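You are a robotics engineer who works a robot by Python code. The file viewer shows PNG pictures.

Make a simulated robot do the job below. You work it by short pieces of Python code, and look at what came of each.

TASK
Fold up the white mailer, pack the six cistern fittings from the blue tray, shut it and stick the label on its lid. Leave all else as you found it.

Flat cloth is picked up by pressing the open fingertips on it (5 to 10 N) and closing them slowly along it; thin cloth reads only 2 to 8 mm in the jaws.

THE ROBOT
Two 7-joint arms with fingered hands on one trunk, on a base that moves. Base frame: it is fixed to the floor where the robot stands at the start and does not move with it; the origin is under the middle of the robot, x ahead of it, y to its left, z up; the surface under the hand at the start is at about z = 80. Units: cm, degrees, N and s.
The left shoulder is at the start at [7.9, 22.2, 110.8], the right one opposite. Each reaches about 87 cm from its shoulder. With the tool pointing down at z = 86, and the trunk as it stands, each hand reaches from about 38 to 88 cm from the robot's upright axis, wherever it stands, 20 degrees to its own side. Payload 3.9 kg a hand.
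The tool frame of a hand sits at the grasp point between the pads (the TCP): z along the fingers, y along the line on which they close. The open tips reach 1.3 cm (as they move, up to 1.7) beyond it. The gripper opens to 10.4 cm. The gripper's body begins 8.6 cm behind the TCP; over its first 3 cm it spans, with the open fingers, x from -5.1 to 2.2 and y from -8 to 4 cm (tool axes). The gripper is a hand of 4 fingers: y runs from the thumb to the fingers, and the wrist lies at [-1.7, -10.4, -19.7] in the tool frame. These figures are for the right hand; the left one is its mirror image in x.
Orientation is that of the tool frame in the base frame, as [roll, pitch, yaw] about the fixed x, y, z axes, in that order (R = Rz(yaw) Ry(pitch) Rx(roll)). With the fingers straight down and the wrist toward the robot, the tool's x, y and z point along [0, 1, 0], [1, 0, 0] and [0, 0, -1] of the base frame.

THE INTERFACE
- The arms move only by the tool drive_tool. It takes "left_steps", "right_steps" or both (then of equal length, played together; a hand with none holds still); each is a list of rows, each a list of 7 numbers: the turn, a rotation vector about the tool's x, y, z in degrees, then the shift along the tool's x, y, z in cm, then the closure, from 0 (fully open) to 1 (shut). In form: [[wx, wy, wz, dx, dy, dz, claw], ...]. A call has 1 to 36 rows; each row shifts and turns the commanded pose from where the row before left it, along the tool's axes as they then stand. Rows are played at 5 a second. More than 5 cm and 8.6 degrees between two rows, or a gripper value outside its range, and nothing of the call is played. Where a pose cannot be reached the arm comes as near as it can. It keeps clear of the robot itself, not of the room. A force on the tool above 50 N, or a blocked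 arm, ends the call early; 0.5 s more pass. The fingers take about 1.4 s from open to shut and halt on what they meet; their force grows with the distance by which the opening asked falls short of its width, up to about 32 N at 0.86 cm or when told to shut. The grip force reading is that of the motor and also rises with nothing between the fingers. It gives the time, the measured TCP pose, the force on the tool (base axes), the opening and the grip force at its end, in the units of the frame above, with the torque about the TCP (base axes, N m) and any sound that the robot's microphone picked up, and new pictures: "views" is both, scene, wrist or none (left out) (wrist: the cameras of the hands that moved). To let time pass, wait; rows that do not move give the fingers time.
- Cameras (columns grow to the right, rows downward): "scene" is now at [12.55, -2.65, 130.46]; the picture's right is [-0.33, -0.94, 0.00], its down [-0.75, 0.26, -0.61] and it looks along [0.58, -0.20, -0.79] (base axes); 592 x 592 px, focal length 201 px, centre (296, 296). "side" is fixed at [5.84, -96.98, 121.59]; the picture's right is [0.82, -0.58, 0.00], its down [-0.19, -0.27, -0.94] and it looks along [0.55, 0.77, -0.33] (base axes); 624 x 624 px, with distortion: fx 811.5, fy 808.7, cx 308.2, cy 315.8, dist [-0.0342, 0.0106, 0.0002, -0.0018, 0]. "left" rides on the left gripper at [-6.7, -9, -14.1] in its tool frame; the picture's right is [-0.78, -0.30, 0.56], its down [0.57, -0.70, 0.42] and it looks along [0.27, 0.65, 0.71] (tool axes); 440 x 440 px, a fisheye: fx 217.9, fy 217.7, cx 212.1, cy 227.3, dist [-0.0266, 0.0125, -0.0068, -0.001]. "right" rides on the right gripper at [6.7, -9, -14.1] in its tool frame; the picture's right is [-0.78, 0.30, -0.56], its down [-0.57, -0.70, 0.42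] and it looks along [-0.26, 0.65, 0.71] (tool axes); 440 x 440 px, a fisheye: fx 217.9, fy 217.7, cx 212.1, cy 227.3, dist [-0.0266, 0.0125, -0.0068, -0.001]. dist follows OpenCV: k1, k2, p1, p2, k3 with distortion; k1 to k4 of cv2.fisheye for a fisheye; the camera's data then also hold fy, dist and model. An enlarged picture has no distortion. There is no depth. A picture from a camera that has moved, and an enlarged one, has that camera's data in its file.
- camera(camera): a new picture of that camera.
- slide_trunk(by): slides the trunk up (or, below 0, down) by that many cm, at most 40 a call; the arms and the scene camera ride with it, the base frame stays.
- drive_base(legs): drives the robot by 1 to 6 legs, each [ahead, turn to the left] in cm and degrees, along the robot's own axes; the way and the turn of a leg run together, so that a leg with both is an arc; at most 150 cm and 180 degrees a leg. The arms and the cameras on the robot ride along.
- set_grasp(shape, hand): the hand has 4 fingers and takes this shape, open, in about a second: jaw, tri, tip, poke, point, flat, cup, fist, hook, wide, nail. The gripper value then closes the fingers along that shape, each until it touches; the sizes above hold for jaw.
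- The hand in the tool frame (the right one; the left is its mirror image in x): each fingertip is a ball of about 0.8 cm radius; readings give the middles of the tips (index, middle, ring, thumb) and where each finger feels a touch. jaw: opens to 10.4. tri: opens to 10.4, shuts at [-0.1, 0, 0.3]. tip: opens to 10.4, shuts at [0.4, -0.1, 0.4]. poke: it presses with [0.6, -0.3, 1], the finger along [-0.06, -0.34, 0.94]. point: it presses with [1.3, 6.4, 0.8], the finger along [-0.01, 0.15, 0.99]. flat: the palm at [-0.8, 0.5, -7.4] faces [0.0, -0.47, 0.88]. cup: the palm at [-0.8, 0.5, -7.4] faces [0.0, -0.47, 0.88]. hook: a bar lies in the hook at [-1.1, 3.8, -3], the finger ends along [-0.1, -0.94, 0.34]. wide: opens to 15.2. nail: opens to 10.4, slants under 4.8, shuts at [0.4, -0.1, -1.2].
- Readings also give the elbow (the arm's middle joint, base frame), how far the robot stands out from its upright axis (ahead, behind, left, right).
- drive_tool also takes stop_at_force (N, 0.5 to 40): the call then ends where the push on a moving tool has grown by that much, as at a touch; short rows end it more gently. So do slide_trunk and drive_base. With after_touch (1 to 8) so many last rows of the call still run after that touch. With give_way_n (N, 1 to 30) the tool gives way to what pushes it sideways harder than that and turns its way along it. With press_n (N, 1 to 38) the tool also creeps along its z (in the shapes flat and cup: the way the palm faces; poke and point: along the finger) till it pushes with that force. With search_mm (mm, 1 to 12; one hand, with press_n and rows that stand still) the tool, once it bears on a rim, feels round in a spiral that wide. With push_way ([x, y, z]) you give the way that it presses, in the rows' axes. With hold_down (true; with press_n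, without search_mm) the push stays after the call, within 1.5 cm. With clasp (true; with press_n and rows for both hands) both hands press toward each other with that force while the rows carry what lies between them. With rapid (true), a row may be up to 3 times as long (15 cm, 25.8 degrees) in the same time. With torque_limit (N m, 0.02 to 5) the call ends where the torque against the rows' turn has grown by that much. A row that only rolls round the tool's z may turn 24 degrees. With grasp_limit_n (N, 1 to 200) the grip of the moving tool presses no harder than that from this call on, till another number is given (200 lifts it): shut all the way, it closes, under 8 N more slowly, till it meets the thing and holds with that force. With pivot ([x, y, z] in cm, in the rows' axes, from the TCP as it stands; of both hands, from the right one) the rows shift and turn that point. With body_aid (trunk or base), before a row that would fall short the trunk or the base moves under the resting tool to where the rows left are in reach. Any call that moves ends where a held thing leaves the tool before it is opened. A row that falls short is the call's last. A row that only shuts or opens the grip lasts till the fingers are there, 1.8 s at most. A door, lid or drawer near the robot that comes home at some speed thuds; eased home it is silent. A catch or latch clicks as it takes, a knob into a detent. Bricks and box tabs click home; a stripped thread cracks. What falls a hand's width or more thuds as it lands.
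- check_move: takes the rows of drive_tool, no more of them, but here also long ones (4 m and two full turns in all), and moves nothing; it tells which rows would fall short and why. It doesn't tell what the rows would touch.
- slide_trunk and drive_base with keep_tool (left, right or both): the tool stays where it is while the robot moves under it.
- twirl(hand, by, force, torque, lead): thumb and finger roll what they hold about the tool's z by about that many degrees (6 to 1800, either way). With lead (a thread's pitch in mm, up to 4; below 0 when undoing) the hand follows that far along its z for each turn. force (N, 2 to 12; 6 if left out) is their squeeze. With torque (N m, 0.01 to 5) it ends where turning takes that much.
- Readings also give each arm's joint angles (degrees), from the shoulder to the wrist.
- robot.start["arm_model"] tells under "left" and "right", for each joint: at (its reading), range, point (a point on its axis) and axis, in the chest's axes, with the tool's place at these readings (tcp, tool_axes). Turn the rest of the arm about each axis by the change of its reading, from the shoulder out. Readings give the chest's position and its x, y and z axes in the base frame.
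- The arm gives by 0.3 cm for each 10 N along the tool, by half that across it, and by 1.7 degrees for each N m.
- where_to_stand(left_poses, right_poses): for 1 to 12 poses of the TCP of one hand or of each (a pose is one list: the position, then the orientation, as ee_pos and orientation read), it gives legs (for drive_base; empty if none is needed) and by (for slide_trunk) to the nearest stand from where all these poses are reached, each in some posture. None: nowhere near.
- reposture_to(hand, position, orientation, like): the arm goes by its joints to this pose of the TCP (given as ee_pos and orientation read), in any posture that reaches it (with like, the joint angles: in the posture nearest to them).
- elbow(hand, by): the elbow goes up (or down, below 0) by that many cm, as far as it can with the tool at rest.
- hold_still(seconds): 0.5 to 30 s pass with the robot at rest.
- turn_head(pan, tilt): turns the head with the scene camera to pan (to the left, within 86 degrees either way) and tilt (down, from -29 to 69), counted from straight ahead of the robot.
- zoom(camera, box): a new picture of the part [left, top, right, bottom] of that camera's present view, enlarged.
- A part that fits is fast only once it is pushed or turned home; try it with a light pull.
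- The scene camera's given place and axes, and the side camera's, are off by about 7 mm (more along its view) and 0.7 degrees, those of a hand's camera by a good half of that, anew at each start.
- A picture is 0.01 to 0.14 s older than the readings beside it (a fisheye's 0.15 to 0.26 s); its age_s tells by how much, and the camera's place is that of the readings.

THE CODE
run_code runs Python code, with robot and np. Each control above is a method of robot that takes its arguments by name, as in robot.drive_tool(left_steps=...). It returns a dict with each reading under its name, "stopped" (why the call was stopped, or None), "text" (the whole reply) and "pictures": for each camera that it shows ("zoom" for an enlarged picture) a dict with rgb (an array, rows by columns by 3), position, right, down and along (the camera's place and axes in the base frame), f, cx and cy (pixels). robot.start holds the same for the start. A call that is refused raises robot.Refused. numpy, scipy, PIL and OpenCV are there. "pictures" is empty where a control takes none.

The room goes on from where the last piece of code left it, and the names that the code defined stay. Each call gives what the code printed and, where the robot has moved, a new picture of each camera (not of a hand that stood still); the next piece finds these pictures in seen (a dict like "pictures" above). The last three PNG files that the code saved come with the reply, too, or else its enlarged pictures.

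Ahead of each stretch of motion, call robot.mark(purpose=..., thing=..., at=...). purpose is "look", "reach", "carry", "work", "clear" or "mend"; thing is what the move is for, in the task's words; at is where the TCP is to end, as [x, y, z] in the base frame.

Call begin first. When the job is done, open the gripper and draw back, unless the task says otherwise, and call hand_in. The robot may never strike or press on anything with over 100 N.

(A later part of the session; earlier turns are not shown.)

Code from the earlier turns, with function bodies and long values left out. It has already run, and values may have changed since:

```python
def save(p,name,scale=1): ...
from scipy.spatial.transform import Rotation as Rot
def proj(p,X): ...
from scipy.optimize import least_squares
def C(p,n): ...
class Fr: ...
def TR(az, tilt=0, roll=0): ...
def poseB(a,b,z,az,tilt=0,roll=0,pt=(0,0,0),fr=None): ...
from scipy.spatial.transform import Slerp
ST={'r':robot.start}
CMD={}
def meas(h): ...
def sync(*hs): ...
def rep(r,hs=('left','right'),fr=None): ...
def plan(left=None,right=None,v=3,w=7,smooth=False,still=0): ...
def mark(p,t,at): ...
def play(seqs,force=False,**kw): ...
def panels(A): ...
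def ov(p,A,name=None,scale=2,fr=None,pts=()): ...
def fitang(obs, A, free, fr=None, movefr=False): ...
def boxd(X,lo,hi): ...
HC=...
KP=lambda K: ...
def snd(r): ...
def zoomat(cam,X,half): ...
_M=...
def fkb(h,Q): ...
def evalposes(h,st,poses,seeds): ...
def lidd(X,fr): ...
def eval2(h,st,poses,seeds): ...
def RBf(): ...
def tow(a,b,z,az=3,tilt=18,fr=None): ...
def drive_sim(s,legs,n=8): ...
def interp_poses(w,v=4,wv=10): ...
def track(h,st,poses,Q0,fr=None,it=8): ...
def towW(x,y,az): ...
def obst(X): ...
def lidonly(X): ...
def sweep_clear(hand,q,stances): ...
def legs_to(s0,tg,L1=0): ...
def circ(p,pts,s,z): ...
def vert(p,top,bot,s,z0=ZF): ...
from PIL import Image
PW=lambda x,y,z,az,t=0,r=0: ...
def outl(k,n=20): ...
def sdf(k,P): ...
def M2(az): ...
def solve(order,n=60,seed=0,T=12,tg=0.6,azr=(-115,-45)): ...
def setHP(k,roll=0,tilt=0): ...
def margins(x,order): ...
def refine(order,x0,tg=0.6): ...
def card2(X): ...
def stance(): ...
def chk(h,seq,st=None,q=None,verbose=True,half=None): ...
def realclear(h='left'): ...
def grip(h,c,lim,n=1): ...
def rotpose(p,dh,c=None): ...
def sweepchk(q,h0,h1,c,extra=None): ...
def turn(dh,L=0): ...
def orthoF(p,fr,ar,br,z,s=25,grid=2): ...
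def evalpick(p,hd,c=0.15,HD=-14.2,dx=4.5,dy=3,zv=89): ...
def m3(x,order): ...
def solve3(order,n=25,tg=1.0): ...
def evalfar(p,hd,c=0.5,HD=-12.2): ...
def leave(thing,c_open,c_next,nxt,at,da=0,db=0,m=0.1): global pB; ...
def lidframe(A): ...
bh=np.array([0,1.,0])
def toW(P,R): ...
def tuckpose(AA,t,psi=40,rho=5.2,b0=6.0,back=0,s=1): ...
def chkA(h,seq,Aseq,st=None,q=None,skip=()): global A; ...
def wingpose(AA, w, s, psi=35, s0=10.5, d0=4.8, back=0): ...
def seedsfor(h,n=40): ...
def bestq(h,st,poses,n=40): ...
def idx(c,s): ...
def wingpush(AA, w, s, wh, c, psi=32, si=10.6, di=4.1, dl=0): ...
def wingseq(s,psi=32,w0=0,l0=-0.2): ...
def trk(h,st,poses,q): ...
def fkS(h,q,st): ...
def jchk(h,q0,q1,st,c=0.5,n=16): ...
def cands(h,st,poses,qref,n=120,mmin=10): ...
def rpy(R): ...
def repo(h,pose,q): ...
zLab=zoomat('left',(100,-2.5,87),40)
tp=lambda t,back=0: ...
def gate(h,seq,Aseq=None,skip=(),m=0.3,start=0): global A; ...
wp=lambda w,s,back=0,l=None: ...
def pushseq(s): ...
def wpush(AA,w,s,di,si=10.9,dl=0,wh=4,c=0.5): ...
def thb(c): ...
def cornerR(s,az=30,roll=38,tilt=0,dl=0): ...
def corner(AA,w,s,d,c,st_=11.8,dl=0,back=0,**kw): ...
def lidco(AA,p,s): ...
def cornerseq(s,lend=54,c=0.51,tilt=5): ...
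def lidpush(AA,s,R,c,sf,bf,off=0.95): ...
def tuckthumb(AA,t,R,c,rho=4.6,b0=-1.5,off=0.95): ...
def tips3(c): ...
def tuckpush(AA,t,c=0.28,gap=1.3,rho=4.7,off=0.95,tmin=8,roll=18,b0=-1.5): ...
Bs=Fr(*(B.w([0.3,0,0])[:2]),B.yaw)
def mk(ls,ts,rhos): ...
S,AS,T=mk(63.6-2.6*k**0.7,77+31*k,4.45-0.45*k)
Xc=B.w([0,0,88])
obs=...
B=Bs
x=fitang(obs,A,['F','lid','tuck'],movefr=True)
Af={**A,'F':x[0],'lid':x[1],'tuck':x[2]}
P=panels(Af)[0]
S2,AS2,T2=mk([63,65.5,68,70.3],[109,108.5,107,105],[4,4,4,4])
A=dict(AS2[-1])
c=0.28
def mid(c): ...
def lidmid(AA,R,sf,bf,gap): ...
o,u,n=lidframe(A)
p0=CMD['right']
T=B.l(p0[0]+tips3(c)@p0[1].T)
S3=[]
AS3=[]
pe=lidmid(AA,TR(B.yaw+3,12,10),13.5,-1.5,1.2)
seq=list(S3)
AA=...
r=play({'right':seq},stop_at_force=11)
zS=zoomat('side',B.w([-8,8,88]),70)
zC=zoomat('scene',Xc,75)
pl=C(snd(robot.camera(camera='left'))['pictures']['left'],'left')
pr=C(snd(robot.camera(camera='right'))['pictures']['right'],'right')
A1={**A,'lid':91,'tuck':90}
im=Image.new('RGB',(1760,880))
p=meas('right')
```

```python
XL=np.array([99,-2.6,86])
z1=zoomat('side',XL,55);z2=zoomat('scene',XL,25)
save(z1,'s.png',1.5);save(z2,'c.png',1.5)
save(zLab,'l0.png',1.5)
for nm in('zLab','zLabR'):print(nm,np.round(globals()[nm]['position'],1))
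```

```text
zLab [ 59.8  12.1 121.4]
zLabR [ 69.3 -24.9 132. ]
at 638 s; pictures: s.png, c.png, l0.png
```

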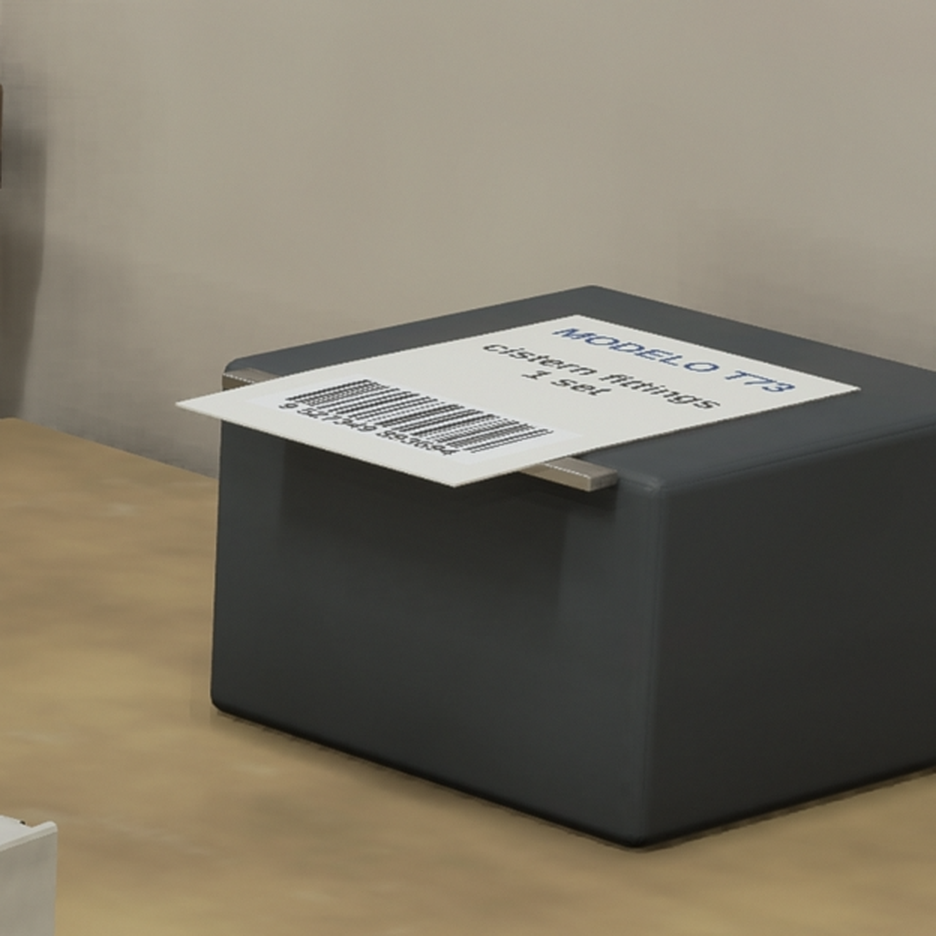

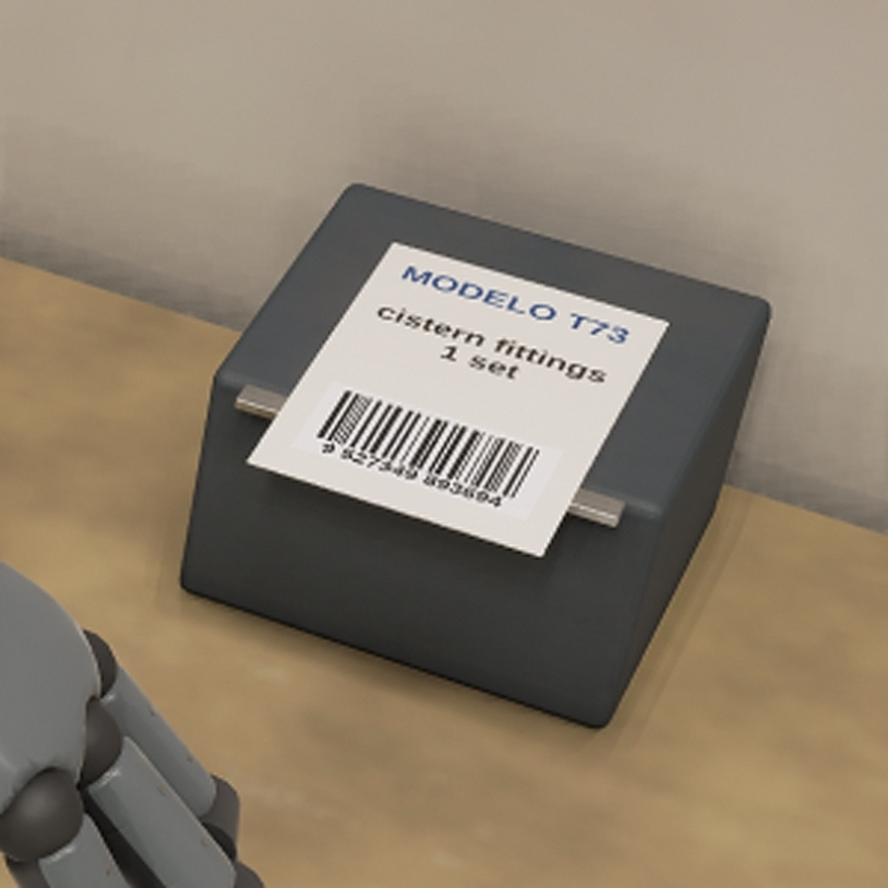

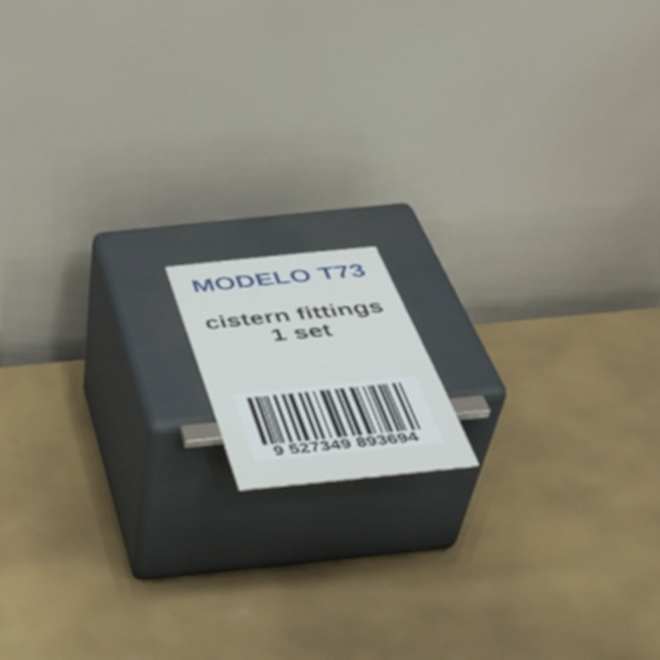

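```python
def tri2(obs):
    def f(X): return np.concatenate([(proj(p,X)[0]-((np.array(uv)+.5)/s-.5))*np.linalg.norm(X-p['position'])/p['f'] for p,uv,s in obs])
    s=least_squares(f,[98,-2,87]);return s.x.round(2),np.abs(s.fun).max().round(2)
L={'NL':[(z1,(175,403),1.5),(z2,(247,462),1.5),(zLab,(239,490),1.5)],
   'NR':[(z1,(456,486),1.5),(z2,(543,556),1.5),(zLab,(479,465),1.5)],
   'FL':[(z1,(576,315),1.5),(z2,(393,242),1.5),(zLab,(166,266),1.5)],
   'FR':[(z1,(861,388),1.5),(z2,(669,322),1.5),(zLab,(376,246),1.5)],
   'barL':[(z1,(223,377),1.5),(z2,(235,402),1.5),(zLab,(184,440),1.5)],
   'barR':[(z1,(590,479),1.5),(z2,(618,517),1.5),(zLab,(489,409),1.5)],
   'botL':[(z1,(213,708),1.5),(z2,(183,588),1.5),(zLab,(136,577),1.5)],
   'botR':[(z1,(640,848),1.5),(z2,(602,727),1.5),(zLab,(455,545),1.5)]}
LB={}
for k,v in L.items():
    LB[k],e=tri2(v);print(k,LB[k],e)
print({k:[(a,b,r) for a,b,r in v] for k,v in HC.items()}.keys())
```

```text
(*pairs)
NL [94.    0.92 87.49] 0.22
NR [94.27 -6.7  87.48] 0.22
FL [105.32   1.33  87.59] 0.29
FR [105.59  -6.27  87.58] 0.29
barL [96.45  2.22 87.39] 0.26
barR [96.76 -7.76 87.48] 0.22
botL [97.35  3.08 80.11] 0.24
botR [97.69 -8.65 80.19] 0.31
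dict_keys(['point', 'jaw'])
at 638 s; pictures: none, as the robot has not moved
```

```python
A={**A,'lid':91.5,'tuck':90}
B=Fr(62.77,-8.37,9.93)
LN=(LB['NL']+LB['NR'])/2;LF=(LB['FL']+LB['FR'])/2;lyaw=np.degrees(np.arctan2(*(LF-LN)[[1,0]]));print(LN,LF,lyaw)
def Rz(d):return Rot.from_euler('z',d,degrees=True).as_matrix()
def Ry(d):return Rot.from_euler('y',d,degrees=True).as_matrix()
def labposes(Rg,gy=0,th=20,gx=0.75):
    # Rg: tool orientation in label frame (x along the label from its near edge, z up)
    RL_=Rz(lyaw);g=np.array([gx,gy,0.])
    G=(LN+RL_@g,RL_@Rg)
    pre=(G[0]-G[1][:,2]*4,G[1]);up=(G[0]+[-2,0,3],G[1])
    Rp=Rz(B.yaw)@Ry(th);far=B.w([5.9,0,88.2]);near=far-Rp@[11.3,0,0]
    Pp=(near+Rp@g,Rp@Rg);Pa=(Pp[0]+[2,0,3],Rz(B.yaw)@Ry(th/2)@Rg)
    return [pre,G,up,((up[0]+Pa[0])/2+[0,0,3],Pa[1]),Pa,Pp]
qL=np.array(ST['r']['left_joint angles'])
st0=stance()
for fw in(0,5):
  for dz in(0,-8,-15):
    st=(st0[0]+fw*np.cos(np.radians(7.6)),st0[1]+fw*np.sin(np.radians(7.6)),st0[2],st0[3]+dz)
    for az in(0,-20):
        ps=labposes(TR(180+az,-88,0));ps=interp_poses(ps)
        o=cands('left',st,ps,qL,n=60,mmin=5)
        print(fw,dz,az,len(o),[ (a,b,d,e.tolist(),f.tolist()) for a,b,c_,d,e,f in o[:1]+sorted(o,key=lambda x:-x[1])[:1]])
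```

```text
[94.13 -2.89 87.48] [105.45  -2.47  87.59] 2.12484048471161
0 0 0 0 []
0 0 -20 0 []
0 -8 0 20 [(72, 5, 21, [68.0, 34.0, -80.0, 63.0, 33.0, -38.0, -112.0], [64.0, 62.0, -75.0, 139.0, 44.0, -86.0, -85.0]), (247, 19, 28, [61.0, 28.0, -44.0, 48.0, -143.0, 42.0, 28.0], [50.0, 53.0, -45.0, 123.0, -133.0, 94.0, 68.0])]
0 -8 -20 25 [(168, 10, 24, [71.0, 39.0, -84.0, 42.0, -64.0, 22.0, -25.0], [108.0, 75.0, -111.0, 125.0, -107.0, 40.0, 66.0]), (168, 10, 24, [71.0, 39.0, -84.0, 42.0, -64.0, 22.0, -25.0], [108.0, 75.0, -111.0, 125.0, -107.0, 40.0, 66.0])]
0 -15 0 18 [(73, 5, 18, [64.0, 33.0, -59.0, 69.0, 32.0, -51.0, -127.0], [50.0, 50.0, -47.0, 139.0, 46.0, -107.0, -98.0]), (192, 22, 22, [99.0, 36.0, -117.0, 51.0, -87.0, 24.0, 44.0], [135.0, 60.0, -125.0, 121.0, -91.0, 50.0, 85.0])]
0 -15 -20 18 [(163, 18, 15, [82.0, 45.0, -94.0, 49.0, -59.0, 24.0, -19.0], [126.0, 78.0, -121.0, 125.0, -90.0, 40.0, 56.0]), (163, 18, 15, [82.0, 45.0, -94.0, 49.0, -59.0, 24.0, -19.0], [126.0, 78.0, -121.0, 125.0, -90.0, 40.0, 56.0])]
5 0 0 10 [(90, 5, 16, [52.0, 32.0, -69.0, 68.0, 14.0, -40.0, -109.0], [36.0, 52.0, -69.0, 139.0, 19.0, -93.0, -92.0]), (233, 16, 29, [87.0, 31.0, -113.0, 56.0, -128.0, 23.0, 81.0], [110.0, 49.0, -118.0, 126.0, -123.0, 56.0, 115.0])]
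5 0 -20 13 [(176, 9, 26, [65.0, 42.0, -87.0, 51.0, -72.0, 12.0, -17.0], [93.0, 71.0, -107.0, 131.0, -131.0, 44.0, 85.0]), (208, 10, 19, [50.0, 36.0, -51.0, 51.0, -104.0, 26.0, -16.0], [41.0, 71.0, -55.0, 131.0, -131.0, 62.0, 59.0])]
5 -8 0 17 [(223, 13, 19, [95.0, 39.0, -114.0, 65.0, -118.0, 26.0, 74.0], [121.0, 58.0, -117.0, 130.0, -109.0, 56.0, 103.0]), (223, 13, 19, [95.0, 39.0, -114.0, 65.0, -118.0, 26.0, 74.0], [121.0, 58.0, -117.0, 130.0, -109.0, 56.0, 103.0])]
5 -8 -20 13 [(176, 7, 18, [78.0, 50.0, -98.0, 62.0, -72.0, 14.0, -5.0], [119.0, 75.0, -121.0, 134.0, -112.0, 39.0, 78.0]), (176, 7, 18, [78.0, 50.0, -98.0, 62.0, -72.0, 14.0, -5.0], [119.0, 75.0, -121.0, 134.0, -112.0, 39.0, 78.0])]
5 -15 0 16 [(196, 5, 22, [115.0, 34.0, -138.0, 68.0, -92.0, 16.0, 70.0], [155.0, 50.0, -141.0, 129.0, -82.0, 36.0, 91.0]), (214, 12, 15, [101.0, 44.0, -111.0, 69.0, -109.0, 30.0, 64.0], [127.0, 67.0, -112.0, 130.0, -97.0, 61.0, 91.0])]
5 -15 -20 17 [(166, 6, 13, [91.0, 54.0, -108.0, 68.0, -62.0, 15.0, -5.0], [147.0, 74.0, -141.0, 134.0, -89.0, 32.0, 63.0]), (218, 8, 11, [55.0, 44.0, -40.0, 67.0, -113.0, 45.0, -3.0], [46.0, 73.0, -32.0, 134.0, -108.0, 79.0, 53.0])]
at 638 s; pictures: none, as the robot has not moved
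```

```python
def dispd(X): return boxd(X,(97.3,-8.9,80),(108.8,3.5,87.45))
def trk(h,seq,st,q,show=True):
    out=[];best={};E=0;MG=999
    Rc=Rz(st[2]);ch=np.array([st[0],st[1],st[3]])
    for i,p in enumerate(seq):
        q,b,e,mg=chk(h,[p],st,q,verbose=False);E=max(E,e);MG=min(MG,mg);out.append(q.round(0))
        for k,v in b.items():
            if v[0]<best.get(k,(99,))[0]: best[k]=(v[0],v[1][0],v[1][-1],i)
    el=fkb(h,q[None])[2][0,3]@Rc.T+ch
    if show: print('   err',round(float(E),1),'mg',round(MG),'q',q.round(0),'elbow',el.round(0),{k:v for k,v in best.items() if v[0]<(8 if k=='card' else 3) and k not in('wL','wR','inL','inR','tuck')})
    return q,out
pL0=CMD['left'][:2]
for dz,az,tl in[(-8,0,-88),(-8,-10,-88),(-12,0,-88),(-12,-10,-88),(-12,10,-88),(-8,10,-88),(-4,0,-85)]:
    st=(st0[0],st0[1],st0[2],st0[3]+dz);ps=labposes(TR(180+az,tl,0));print(dz,az,tl)
    Rm=Slerp([0,1],Rot.from_matrix([pL0[1],ps[0][1]]))
    w=[pL0,(pL0[0]+[2,0,4],pL0[1]),(np.array([82,-1,92.]),Rm(0.5).as_matrix()),ps[0],ps[1]]
    q,_=trk('left',[p+(0.6,) for p in interp_poses(w,2,5)][1:],st,qL)
    for dz2 in(dz,0,6):
        st2=(st0[0],st0[1],st0[2],st0[3]+dz2)
        q2,_=trk('left',[p+(1,) for p in interp_poses(ps[2:],2,5)],st2,q)
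```

```text
-8 0 -88
   err 0.0 mg 33 q [  73.   23.  -84.   43.   45.  -31. -121.] elbow [ 42.   3. 106.] {'disp': (-0.9, 'hand', 0, 32), 'K': (0.2, 'hand', 0, 0), 'lid': (0.2, 'hand', 0, 0), 'sL': (2.6, 'hand', 21, 0)}
   err 0.0 mg 5 q [ 66.  63. -77. 139.  45. -85. -84.] elbow [ 33.  20. 111.] {'disp': (1.4, 'hand', 0, 0), 'F': (0.6, 'hand', 12, 20), 'lid': (0.6, 'hand', 12, 20)}
   err 0.0 mg 11 q [ 56.  58. -82. 133.  31. -81. -84.] elbow [ 32.  19. 113.] {'disp': (1.4, 'hand', 0, 0), 'F': (0.6, 'hand', 12, 20), 'lid': (0.6, 'hand', 12, 20)}
   err 0.1 mg 15 q [ 39.  50. -74. 124.  18. -81. -92.] elbow [ 28.  17. 112.] {'disp': (1.4, 'hand', 0, 0), 'F': (0.6, 'hand', 12, 20), 'lid': (0.6, 'hand', 12, 20)}
-8 -10 -88
   err 0.0 mg 31 q [  72.   27.  -79.   46.   56.  -27. -141.] elbow [ 42.   5. 106.] {'disp': (-0.9, 'hand', 0, 32), 'K': (0.2, 'hand', 0, 0), 'lid': (0.2, 'hand', 0, 0), 'sL': (2.6, 'hand', 21, 0)}
   err 0.0 mg 2 q [ 61.  69. -72. 142.  44. -75. -94.] elbow [ 29.  22. 111.] {'disp': (1.5, 'hand', 0, 0), 'F': (0.5, 'hand', 4, 20), 'lid': (0.5, 'hand', 3, 20)}
   err 0.0 mg 9 q [ 48.  63. -75. 135.  29. -72. -96.] elbow [ 28.  21. 113.] {'disp': (1.5, 'hand', 0, 0), 'F': (0.5, 'hand', 4, 20), 'lid': (0.5, 'hand', 3, 20)}
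   err 0.0 mg 16 q [ 39.  58. -76. 128.  20. -69. -97.] elbow [ 27.  20. 114.] {'disp': (1.5, 'hand', 0, 0), 'F': (0.5, 'hand', 4, 20), 'lid': (0.5, 'hand', 3, 20)}
-12 0 -88
   err 0.0 mg 30 q [  75.   27.  -81.   49.   46.  -36. -123.] elbow [ 42.   4. 104.] {'disp': (-0.9, 'hand', 0, 32), 'K': (0.2, 'hand', 0, 0), 'lid': (0.2, 'hand', 0, 0), 'sL': (2.6, 'hand', 21, 0)}
   err 0.0 mg 3 q [ 70.  65. -72. 141.  53. -87. -85.] elbow [ 33.  20. 109.] {'disp': (1.4, 'hand', 0, 0), 'F': (0.6, 'hand', 12, 20), 'lid': (0.6, 'hand', 12, 20)}
   err 0.0 mg 12 q [ 55.  57. -81. 132.  30. -82. -84.] elbow [ 32.  19. 113.] {'disp': (1.4, 'hand', 0, 0), 'F': (0.6, 'hand', 12, 20), 'lid': (0.6, 'hand', 12, 20)}
   err 0.1 mg 15 q [ 38.  49. -73. 124.  18. -81. -93.] elbow [ 28.  17. 111.] {'disp': (1.4, 'hand', 0, 0), 'F': (0.6, 'hand', 12, 20), 'lid': (0.6, 'hand', 12, 20)}
-12 -10 -88
   err 0.0 mg 30 q [  73.   30.  -76.   52.   55.  -31. -142.] elbow [ 42.   6. 103.] {'disp': (-0.9, 'hand', 0, 32), 'K': (0.2, 'hand', 0, 0), 'lid': (0.2, 'hand', 0, 0), 'sL': (2.6, 'hand', 21, 0)}
   err 0.0 mg 1 q [  54.   66.  -57.  143.   50.  -84. -100.] elbow [ 29.  22. 104.] {'disp': (1.5, 'hand', 0, 0), 'F': (0.5, 'hand', 4, 20), 'lid': (0.5, 'hand', 3, 20)}
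   err 0.0 mg 9 q [ 46.  62. -74. 135.  29. -73. -97.] elbow [ 28.  21. 112.] {'disp': (1.5, 'hand', 0, 0), 'F': (0.5, 'hand', 4, 20), 'lid': (0.5, 'hand', 3, 20)}
   err 0.0 mg 16 q [ 39.  57. -75. 128.  20. -69. -98.] elbow [ 27.  20. 114.] {'disp': (1.5, 'hand', 0, 0), 'F': (0.5, 'hand', 4, 20), 'lid': (0.5, 'hand', 3, 20)}
-12 10 -88
   err 0.0 mg 30 q [  78.   21.  -86.   42.   44.  -41. -111.] elbow [ 43.   1. 104.] {'disp': (-0.9, 'hand', 0, 30), 'K': (0.2, 'hand', 0, 0), 'lid': (0.2, 'hand', 0, 0), 'sL': (2.6, 'hand', 21, 0)}
   err 0.0 mg 7 q [ 75.  58. -75. 137.  55. -96. -76.] elbow [ 35.  17. 109.] {'disp': (1.1, 'hand', 0, 0), 'F': (0.4, 'hand', 13, 20), 'lid': (0.3, 'hand', 12, 20)}
   err 0.0 mg 15 q [ 62.  52. -85. 129.  35. -90. -74.] elbow [ 35.  16. 114.] {'disp': (1.1, 'hand', 0, 0), 'F': (0.4, 'hand', 13, 20), 'lid': (0.3, 'hand', 12, 20)}
   err 0.8 mg 1 q [ 111.   31. -139.  123.   44.  -51.  -34.] elbow [ 42.   2. 138.] {'disp': (1.1, 'hand', 0, 0), 'F': (0.4, 'hand', 13, 20), 'lid': (0.3, 'hand', 12, 20)}
-8 10 -88
   err 0.0 mg 31 q [  76.   16.  -89.   33.   45.  -36. -110.] elbow [ 43.  -1. 106.] {'disp': (-0.9, 'hand', 0, 30), 'K': (0.2, 'hand', 0, 0), 'lid': (0.2, 'hand', 0, 0), 'sL': (2.6, 'hand', 21, 0)}
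   err 0.0 mg 9 q [ 71.  56. -79. 135.  48. -94. -75.] elbow [ 35.  17. 111.] {'disp': (1.1, 'hand', 0, 0), 'F': (0.4, 'hand', 13, 20), 'lid': (0.3, 'hand', 12, 20)}
   err 0.0 mg 15 q [ 62.  52. -86. 129.  35. -89. -74.] elbow [ 35.  16. 114.] {'disp': (1.1, 'hand', 0, 0), 'F': (0.4, 'hand', 13, 20), 'lid': (0.3, 'hand', 12, 20)}
   err 0.8 mg 1 q [ 111.   31. -139.  123.   44.  -51.  -34.] elbow [ 42.   2. 138.] {'disp': (1.1, 'hand', 0, 0), 'F': (0.4, 'hand', 13, 20), 'lid': (0.3, 'hand', 12, 20)}
-4 0 -85
   err 0.0 mg 26 q [  73.   14.  -85.   28.   56.  -28. -132.] elbow [ 42.  -2. 108.] {'disp': (-0.9, 'hand', 0, 30), 'K': (0.2, 'hand', 0, 0), 'lid': (0.2, 'hand', 0, 0), 'sL': (2.6, 'hand', 21, 0)}
   err 0.0 mg 8 q [ 63.  61. -79. 136.  43. -83. -85.] elbow [ 33.  19. 113.] {'disp': (1.4, 'hand', 0, 0), 'F': (0.8, 'hand', 12, 21), 'lid': (0.8, 'hand', 12, 21)}
   err 0.0 mg 12 q [ 58.  58. -81. 132.  36. -81. -85.] elbow [ 32.  19. 114.] {'disp': (1.4, 'hand', 0, 0), 'F': (0.8, 'hand', 12, 21), 'lid': (0.8, 'hand', 12, 21)}
   err 0.2 mg 17 q [ 53.  54. -86. 126.  28. -76. -84.] elbow [ 32.  18. 117.] {'disp': (1.4, 'hand', 0, 0), 'F': (0.8, 'hand', 12, 21), 'lid': (0.8, 'hand', 12, 21)}
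at 638 s; pictures: none, as the robot has not moved
```

```python
_obst1=obst
def obst(X):
    d=_obst1(X);d['disp']=dispd(X);return d
qR=np.array(ST['r']['right_joint angles']);pR0=CMD['right'][:2]
for az,tl,ro in[(45,5,5),(60,5,5),(75,5,5),(60,-10,5),(60,15,5)]:
    c=0.8
    pp=poseB(4.9,0,89.6,az,tl,ro,pt=mid(c))+(c,)
    wait=poseB(3,-12,104,az,tl,ro,pt=mid(c))+(c,)
    w=[pR0,(pR0[0]+[0,0,4],pR0[1]),wait[:2]]
    print(az,tl,ro,'wrist',B.l(pp[0]+pp[1]@[-1.7,-10.4,-19.7]).round(0),'thumb',B.l(pp[0]+pp[1]@thb(c)).round(1))
    q,_=trk('right',[p+(c,) for p in interp_poses(w,2,5)][2:],st0,qR)
    trk('right',[p+(c,) for p in interp_poses([wait[:2],pp[:2]],2,5)],st0,q)
    trk('right',[(wait[0]-[0,0,8],wait[1],c)],(st0[0],st0[1],st0[2],st0[3]-8),q)
ps=labposes(TR(180,-88,0));Rg=ps[1][1]
Rm=Slerp([0,1],Rot.from_matrix([pL0[1],Rg]))
pA=(ps[1][0]-Rg[:,2]*8+[0,0,8],Rg)
print(pA[0],np.degrees(Rot.from_matrix(pL0[1].T@Rg).magnitude()))
wl=[pL0,(pL0[0]+[1.5,0,3.5],pL0[1]),(np.array([80,-1.5,94.5]),Rm(0.45).as_matrix()),pA]
q,o=trk('left',[p+(0.4,) for p in interp_poses(wl,2,6)][1:],st0,qL);print(np.array(o).astype(int))
```

```text
45 5 5 wrist [ -3. -12. 108.] thumb [ 1.5 -1.9 89.5]
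   err 0.0 mg 18 q [ 54.  51. -44. 115.  68. -66.  21.] elbow [ 44. -61. 113.] {}
   err 0.0 mg 29 q [ 53.  28. -61.  95.  47. -53.  27.] elbow [ 45. -51. 106.] {'K': (1.4, 'hand', 9, 10), 'lid': (0.5, 'hand', 18, 10)}
   err 0.0 mg 29 q [ 54.  51. -44. 115.  68. -66.  21.] elbow [ 44. -61. 105.] {}
60 5 5 wrist [ -0. -13. 108.] thumb [ 2.1 -2.7 89.5]
   err 0.0 mg 18 q [ 58.  52. -45. 108.  85. -64.   0.] elbow [ 45. -61. 115.] {}
   err 0.0 mg 36 q [ 57.  30. -61.  90.  67. -50.   3.] elbow [ 46. -51. 109.] {'K': (1.2, 'hand', 9, 10), 'lid': (0.5, 'hand', 18, 10)}
   err 0.0 mg 36 q [ 58.  52. -45. 108.  85. -64.   0.] elbow [ 45. -61. 107.] {}
75 5 5 wrist [  4. -14. 108.] thumb [ 2.9 -3.3 89.5]
   err 0.0 mg 18 q [ 63.  50. -46.  99. 100. -68. -21.] elbow [ 46. -60. 116.] {}
   err 0.0 mg 45 q [ 62.  28. -60.  81.  86. -54. -23.] elbow [ 47. -50. 110.] {'K': (1.1, 'hand', 9, 10), 'lid': (0.5, 'hand', 18, 10)}
   err 0.0 mg 45 q [ 63.  50. -46.  99. 100. -68. -21.] elbow [ 46. -60. 108.] {}
60 -10 5 wrist [  3.  -9. 111.] thumb [ 2.1 -2.6 90.5]
   err 0.0 mg 20 q [ 64.  41. -44.  99.  81. -84.   3.] elbow [ 47. -56. 115.] {}
   err 0.0 mg 31 q [ 64.  20. -58.  79.  68. -68.   2.] elbow [ 47. -46. 110.] {'K': (1.2, 'hand', 9, 10), 'lid': (0.5, 'hand', 30, 10)}
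   err 0.0 mg 31 q [ 64.  41. -44.  99.  81. -84.   3.] elbow [ 47. -56. 107.] {}
60 15 5 wrist [ -2. -16. 106.] thumb [ 2.1 -2.6 88.8]
   err 0.0 mg 17 q [ 57.  60. -49. 113.  90. -47.  -3.] elbow [ 43. -64. 116.] {}
   err 0.0 mg 31 q [ 56.  36. -65.  95.  67. -35.   3.] elbow [ 46. -54. 109.] {'K': (1.3, 'hand', 9, 10), 'lid': (-0.2, 'hand', 18, 10)}
   err 0.0 mg 31 q [ 57.  60. -49. 113.  90. -47.  -3.] elbow [ 43. -64. 108.] {}
[86.89 -3.16 95.76] 130.4452006430806
   err 0.0 mg 39 q [  67.   42.  -82.   78.   28.  -43. -104.] elbow [ 38.  12. 114.] {'K': (0.4, 'hand', 0, 0), 'lid': (0.4, 'hand', 0, 0), 'sL': (2.3, 'hand', 19, 0)}
[[  58   40  -45   58  105  -74  -66]
 [  60   40  -45   56  105  -76  -66]
 [  62   40  -47   57  102  -76  -68]
 [  63   39  -48   58  100  -76  -71]
 [  64   39  -50   59   97  -75  -73]
 [  65   39  -51   60   95  -75  -75]
 [  66   39  -53   62   92  -74  -77]
 [  67   39  -54   63   90  -74  -79]
 [  68   39  -56   65   87  -73  -81]
 [  68   39  -57   67   84  -72  -83]
 [  69   39  -59   68   81  -71  -85]
 [  69   39  -61   70   78  -70  -87]
 [  69   40  -62   72   75  -68  -89]
 [  69   40  -64   74   71  -66  -90]
 [  69   40  -66   75   68  -65  -92]
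 [  69   41  -68   77   64  -63  -94]
 [  69   41  -70   78   60  -61  -95]
 [  69   41  -72   79   56  -59  -97]
 [  69   42  -74   79   51  -56  -98]
 [  68   42  -75   80   47  -54  -99]
 [  68   42  -77   80   42  -51 -101]
 [  68   42  -79   80   38  -49 -102]
 [  67   42  -80   79   33  -46 -103]
 [  67   42  -82   78   28  -43 -104]]
at 638 s; pictures: none, as the robot has not moved
```

```python
cR=0.8;RRt=(65,-5,5)
wait=poseB(3,-13,104,*RRt,pt=mid(cR))+(cR,)
wr=[(pR0[0]+[0,0,4.5],pR0[1],0.28),wait]
wl2=[wl[1]+(0.1,),wl[2]+(0.35,),pA+(0.62,)]
s=plan(left=wl2,right=wr,v=2.2,w=7,smooth=True)
print(len(s['left']))
gate('left',s['left'],start=2,m=0.3);gate('right',s['right'],start=3,m=0.3)
mark('reach','label',ps[1][0])
r=play(s);realclear('right')
r=robot.slide_trunk(by=-8);rep(r);snd(r);sync()
print(stance(),meas('left')[0])
pl=C(snd(robot.camera(camera='left'))['pictures']['left'],'left')
zl=zoomat('left',LN+[2,0,0],70);save(zl,'l.png',2)
zC=zoomat('scene',B.w([0,0,88]),75);save(zC,'c.png',1.5)
```

```text
21
left gate err 0.0 q [  67.   42.  -82.   78.   28.  -43. -104.] {}
right gate err 0.0 q [ 60.  43. -40. 100.  84. -81.  -5.] {}
t 643.6 stopped: None
  left B [24.54  1.   95.9 ] ori [-92.0, -0.2, -87.8] F(B) [-0.36  0.27  0.  ] w 4.05 gf 0.0 q [  66   42  -81   78   28  -43 -104]
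  right B [  1.19 -14.34 104.71] ori [-175.2, -5.0, 164.5] F(B) [-0.29  0.66  0.7 ] w 1.96 gf 0.0 q [ 60  44 -40 101  84 -80  -5]
  * left joints allow a turn about the tool's z of [160.0, -350.0]
  * right joints allow a turn about the tool's z of [190.0, -90.0]
    left off by [-0.12  0.03  0.14] 0.2 deg
    right off by [-0.08 -0.14  0.05] 0.2 deg
real card clearance 15.5 12
t 645.2 stopped: None
  left B [24.46  1.   87.95] ori [-92.0, -0.2, -87.8] F(B) [ 0.32  1.26 -0.1 ] w 4.05 gf 0.0 q [  66   42  -81   78   28  -43 -104]
  right B [  1.33 -14.2   96.88] ori [-175.2, -4.9, 164.5] F(B) [ 0.2  -0.03 -0.1 ] w 2.0 gf 0.0 q [ 60  44 -40 101  84 -80  -5]
(8.91, -26.14, 7.6, 112.19) [86.69 -3.17 87.95]
at 645 s; pictures: scene, right, left, side, l.png, c.png
```

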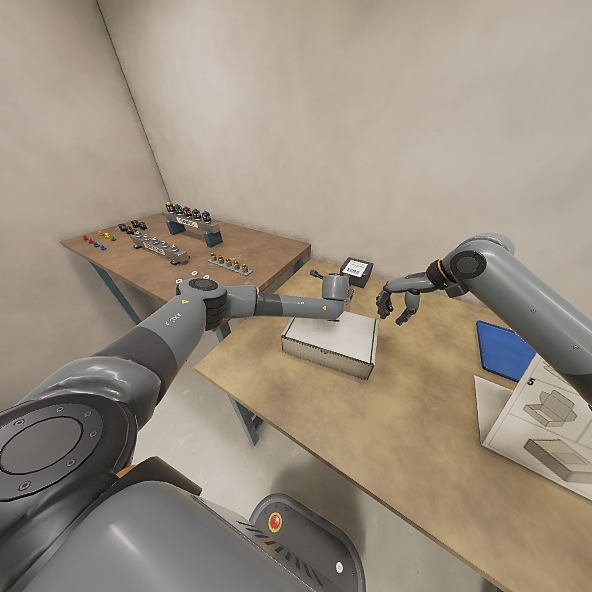

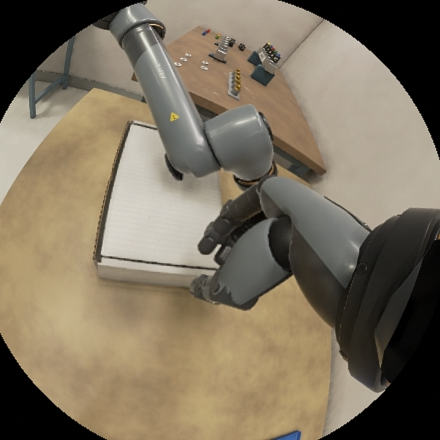

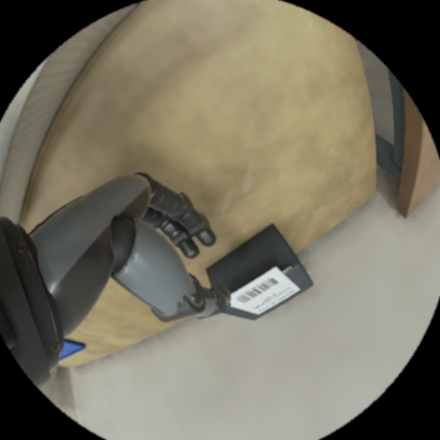

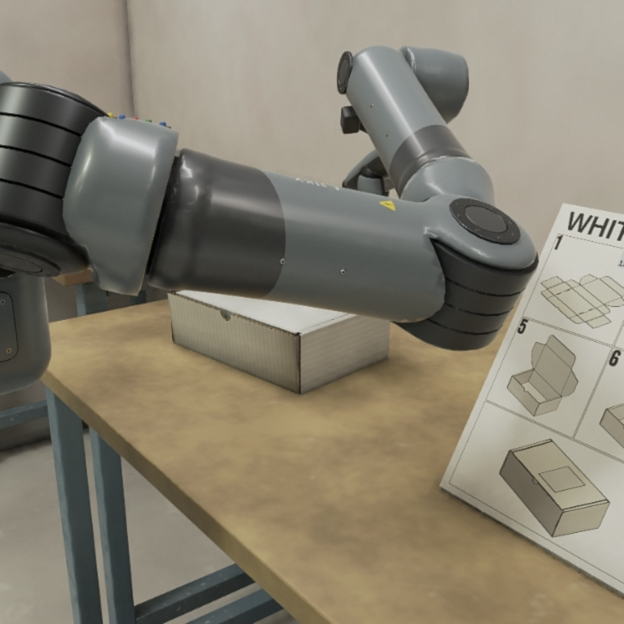

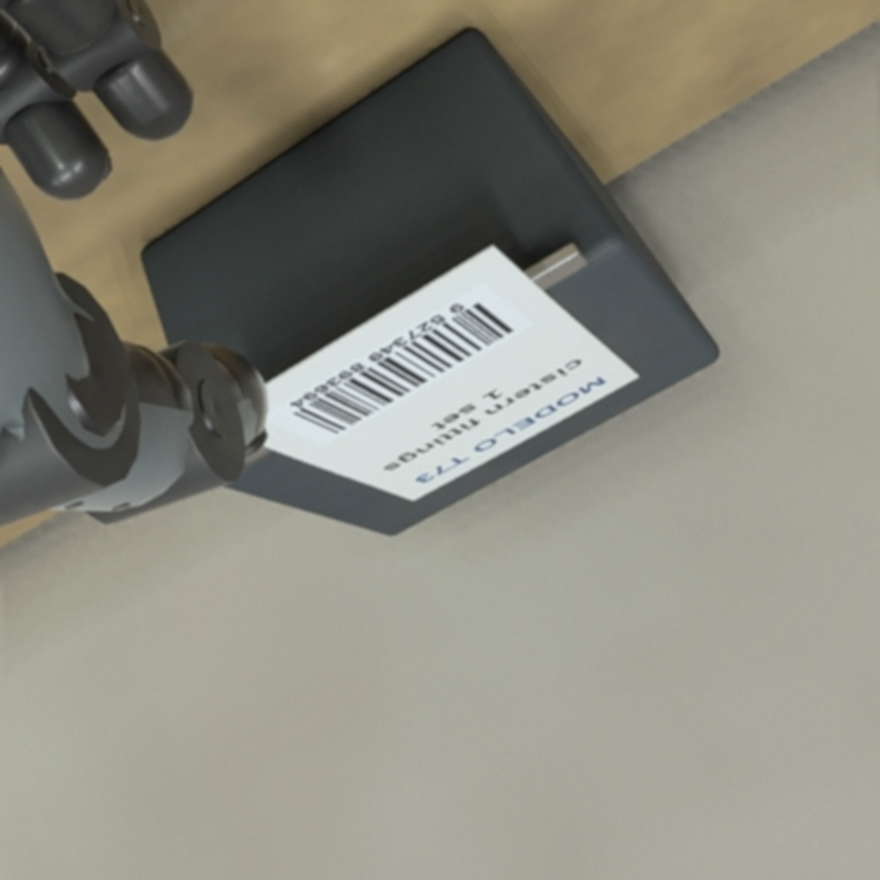

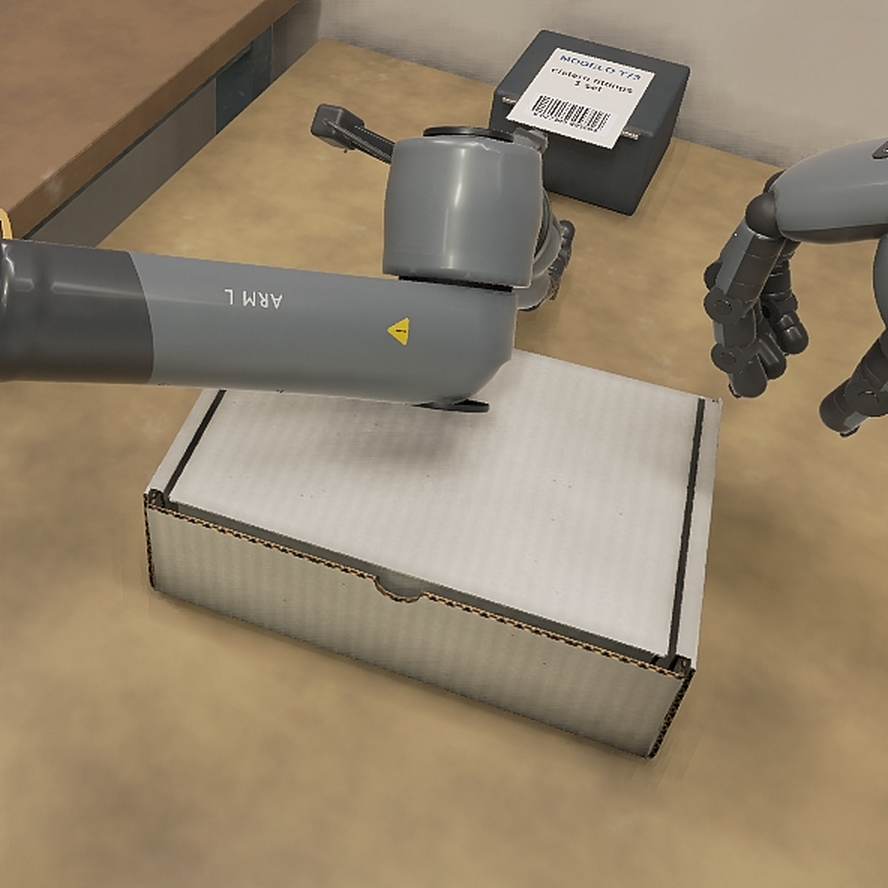

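```python
ob={'NL':(493,245),'FL':(639,377),'FR':(413,500),'barL':(579,256),'botL':(472,28),'botR':(143,252)}
for k,uv in ob.items():
    pp_=(proj(zl,LB[k])[0]+.5)*2-.5
    print(k,pp_.round(0),uv,tri2(L[k]+[(zl,uv,2)]),tri2([L[k][2],(zl,uv,2)]))
def f(d): return np.concatenate([(proj(zl,LB[k]+d)[0]-((np.array(uv)+.5)/2-.5))*np.linalg.norm(LB[k]-zl['position'])/zl['f'] for k,uv in ob.items()])
s_=least_squares(f,[0,0,0]);print(s_.x.round(2),np.abs(s_.fun).max().round(2))
# check of the hand camera against its own fingertips
p=meas('left');T=p[0]+np.array(ST['r']['left_fingertips'])@p[1].T
print(((proj(zl,T)+.5)*2-.5).round(0),T.round(2))
print(ST['r']['left_fingertips'])
```

```text
NL [495. 244.] (493, 245) (array([93.98,  0.9 , 87.5 ]), np.float64(0.23)) (array([93.85,  0.87, 87.56]), np.float64(0.02))
FL [637. 372.] (639, 377) (array([105.28,   1.31,  87.65]), np.float64(0.3)) (array([104.93,   1.29,  87.85]), np.float64(0.02))
FR [412. 496.] (413, 500) (array([105.56,  -6.28,  87.63]), np.float64(0.31)) (array([105.2 ,  -6.23,  87.81]), np.float64(0.05))
barL [579. 247.] (579, 256) (array([96.4 ,  2.18, 87.48]), np.float64(0.3)) (array([96.21,  2.14, 87.66]), np.float64(0.02))
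botL [471.  24.] (472, 28) (array([97.35,  3.06, 80.15]), np.float64(0.26)) (array([96.99,  3.03, 80.51]), np.float64(0.0))
botR [140. 250.] (143, 252) (array([97.72, -8.63, 80.2 ]), np.float64(0.3)) (array([97.19, -8.46, 80.66]), np.float64(0.11))
[ 0.14 -0.05  0.05] 0.1
[[158. 105.]
 [ 81. 166.]
 [-19. 215.]
 [217. 403.]] [[86.92 -2.29 85.22]
 [87.12 -4.25 85.22]
 [86.73 -6.41 85.14]
 [86.99 -3.14 90.73]]
[[-0.88, 2.72, 0.36], [1.09, 2.72, 0.48], [3.23, 2.82, 0.01], [-0.01, -2.79, 0.2]]
at 645 s; pictures: none, as the robot has not moved
```

```python
G=(ps[1][0]+[0.02,-0.03,0.0],Rg,0.76);print(G[0])
s=plan(left=[G],v=1.2,w=5,smooth=True,still=1)
gate('left',s['left'][:-3],m=0.3);chk('left',s['left'][-3:])
mark('reach','label',G[0])
r=play(s,stop_at_force=6);print(meas('left')[0],r.get('left_touch'))
zl=zoomat('left',LN+[1,0,0],60);save(zl,'l.png',2)
z2=zoomat('scene',LN,25);save(z2,'c.png',1.5)
zr=zoomat('right',LN,45);save(zr,'r.png',2)
```

```text
[94.9  -2.89 87.48]
left gate err 0.0 q [  71.   30.  -83.   56.   37.  -35. -113.] {'K': (1.5, 'arm', 20, 4), 'lid': (1.4, 'arm', 20, 1)}
left err 0.0 mg 40 q [  73.   23.  -85.   42.   46.  -31. -121.] {'disp': (1.1, ('hand', 1)), 'K': (1.4, ('arm', 0, 20)), 'lid': (1.4, ('arm', 0, 20))}
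t 648.9 stopped: None
  left B [32.72 -0.44 87.41] ori [-92.0, -0.2, -88.2] F(B) [-1.12 -0.01 -0.1 ] w 2.48 gf 0.1 q [  74   22  -84   41   46  -30 -122]
  * left joints allow a turn about the tool's z of [30.0, -60.0]
    left off by [ 0.13 -0.29 -0.08] 0.4 deg
[95.08 -3.16 87.41] None
at 649 s; pictures: scene, left, side, l.png, c.png, r.png
```

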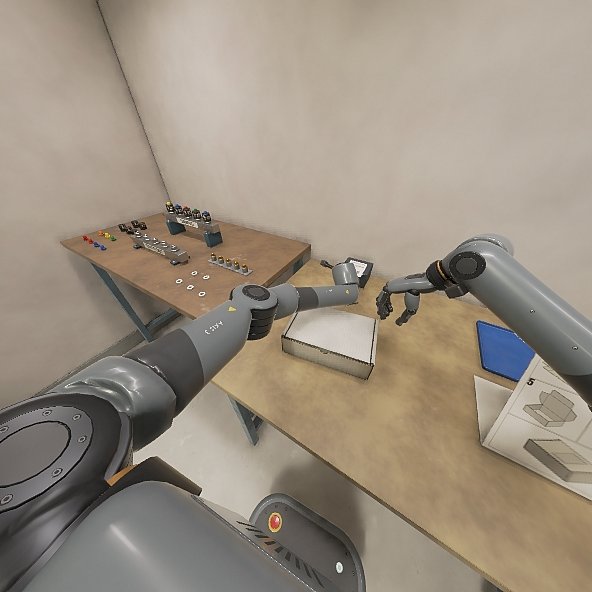

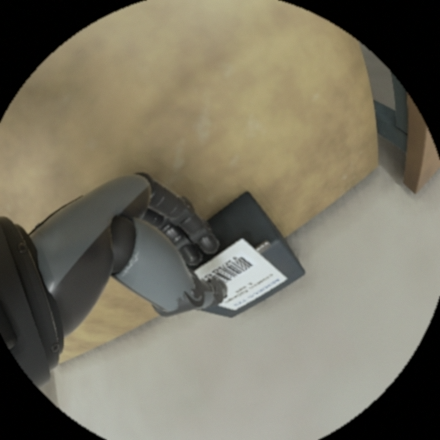

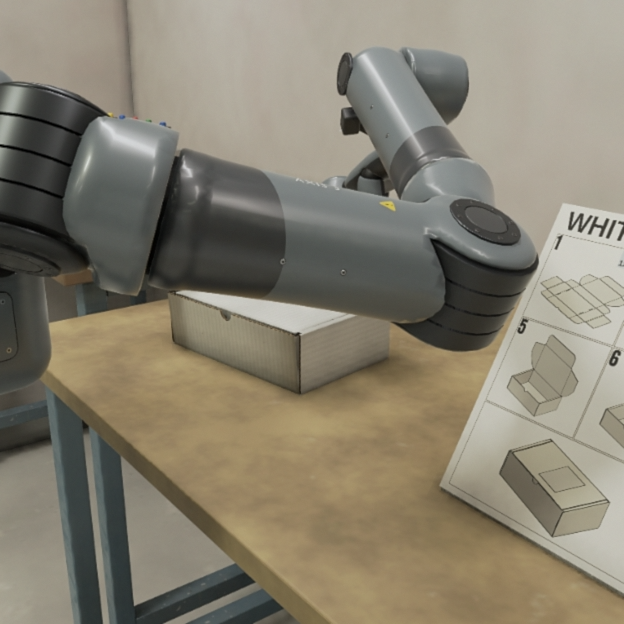

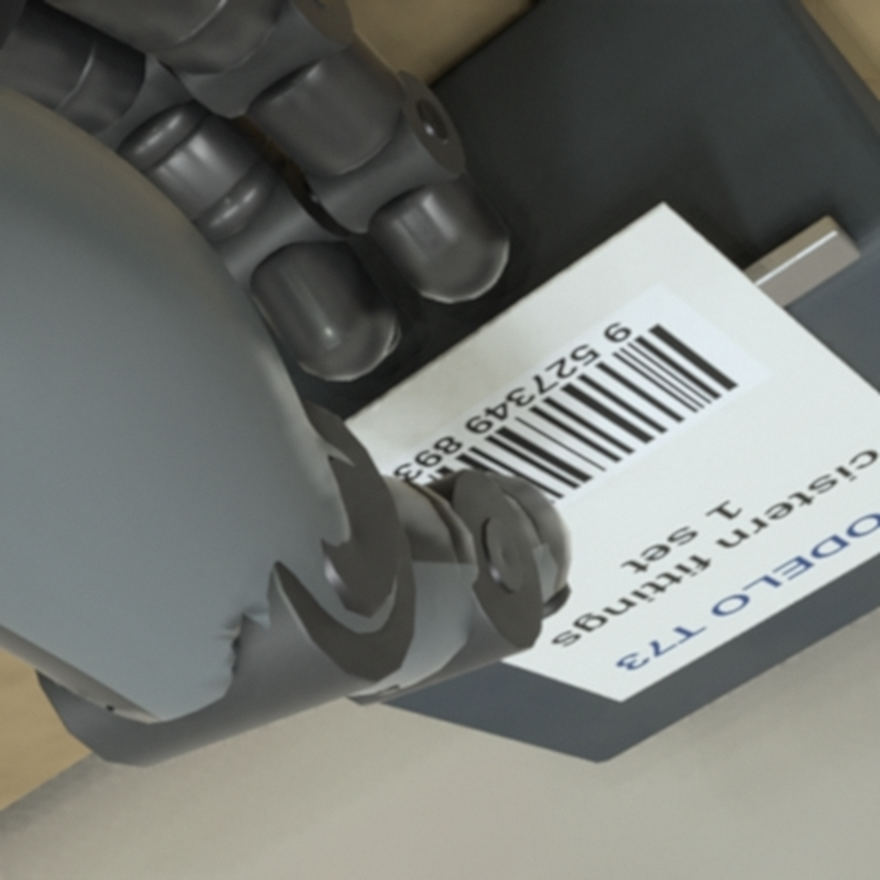

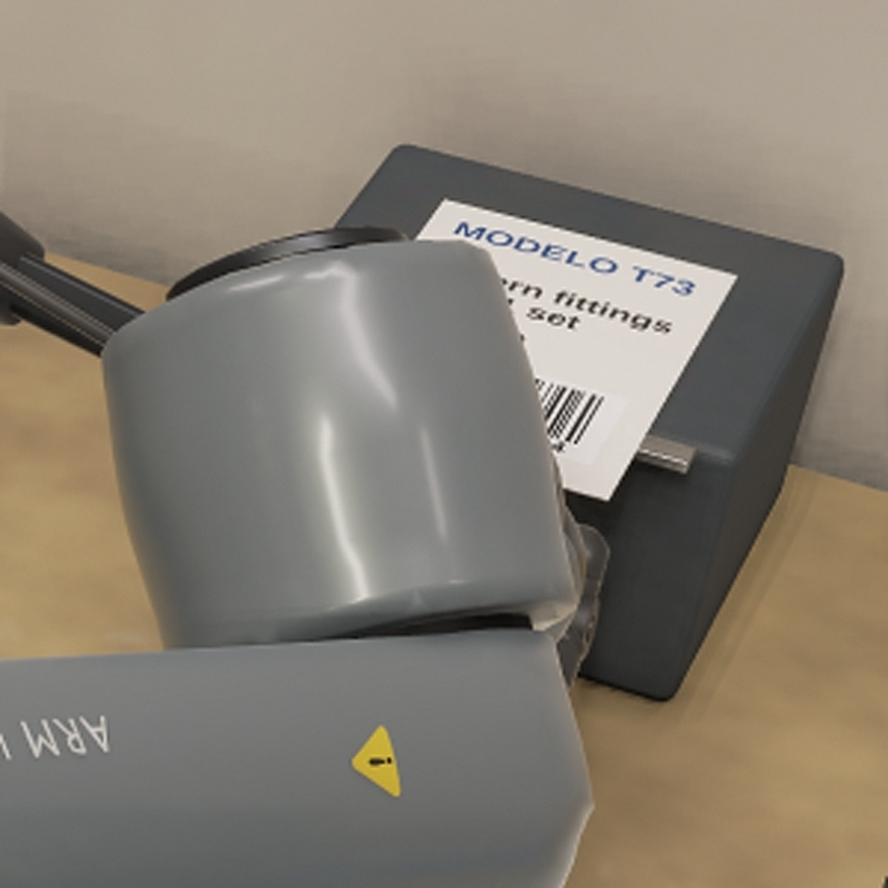

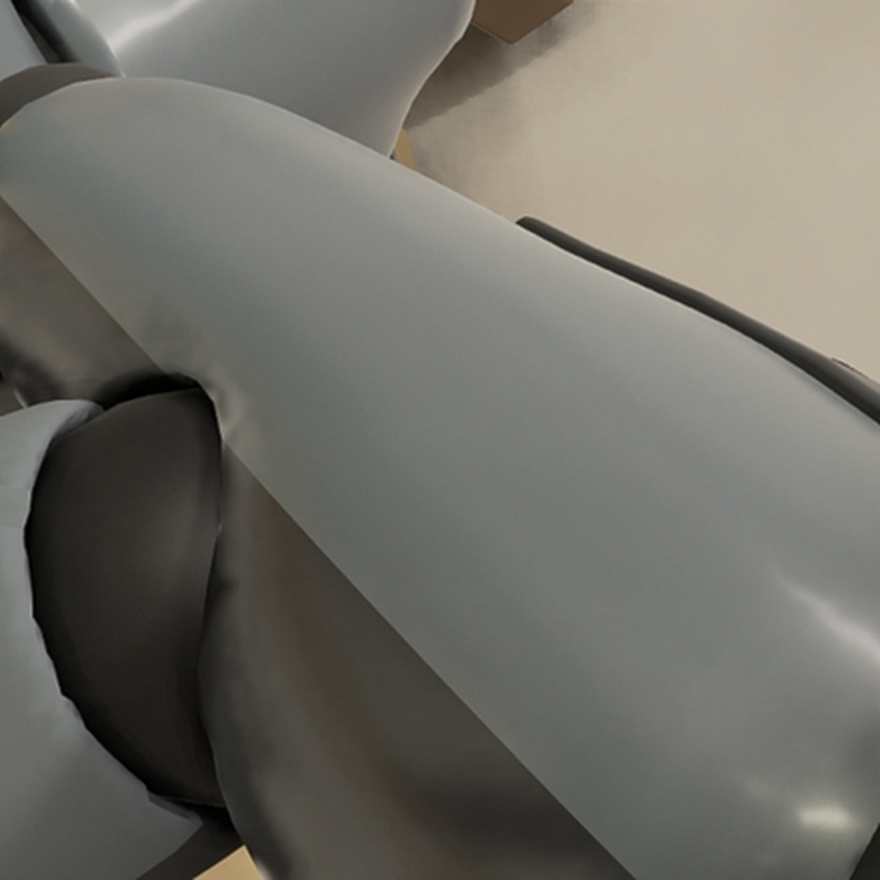

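```python
G2=(G[0]+[-0.12,0.05,0.13],Rg,0.85)
r=play({'left':[G2,(G2[0],Rg,1.0),(G2[0],Rg,1.0),(G2[0],Rg,1.0)]},grasp_limit_n=7)
print(meas('left')[0],r['left_fingertips'],r.get('left_touch'))
zl=zoomat('left',LN+[3,0,0],70);save(zl,'l.png',2)
z2=zoomat('scene',LN+[3,0,0],25);save(z2,'c.png',1.5)
```

```text
t 650.9 stopped: None
  left B [32.72 -0.18 87.48] ori [-92.1, -0.2, -87.9] F(B) [ 0.94  0.14 -0.8 ] w 0.0 gf 6.4 q [  73   23  -84   42   46  -31 -121]
  * left_mean force [0.25, 0.31, 0.18]
  * left_touch [[-0.68, -0.1, 0.41], [1.12, 0.03, 0.36], None, [0.01, -0.04, 0.25]]
  * right_mean force [0.18, -0.15, -0.29]
  * left joints allow a turn about the tool's z of [40.0, -60.0]
    left off by [ 0.23 -0.11 -0.13] 0.2 deg
[95.03 -2.91 87.48] [[-0.72, 0.49, 0.44], [1.08, 0.6, 0.42], [2.91, 0.08, -0.04], [0.02, -0.77, 0.19]] [[-0.68, -0.1, 0.41], [1.12, 0.03, 0.36], None, [0.01, -0.04, 0.25]]
at 651 s; pictures: scene, left, side, l.png, c.png
```

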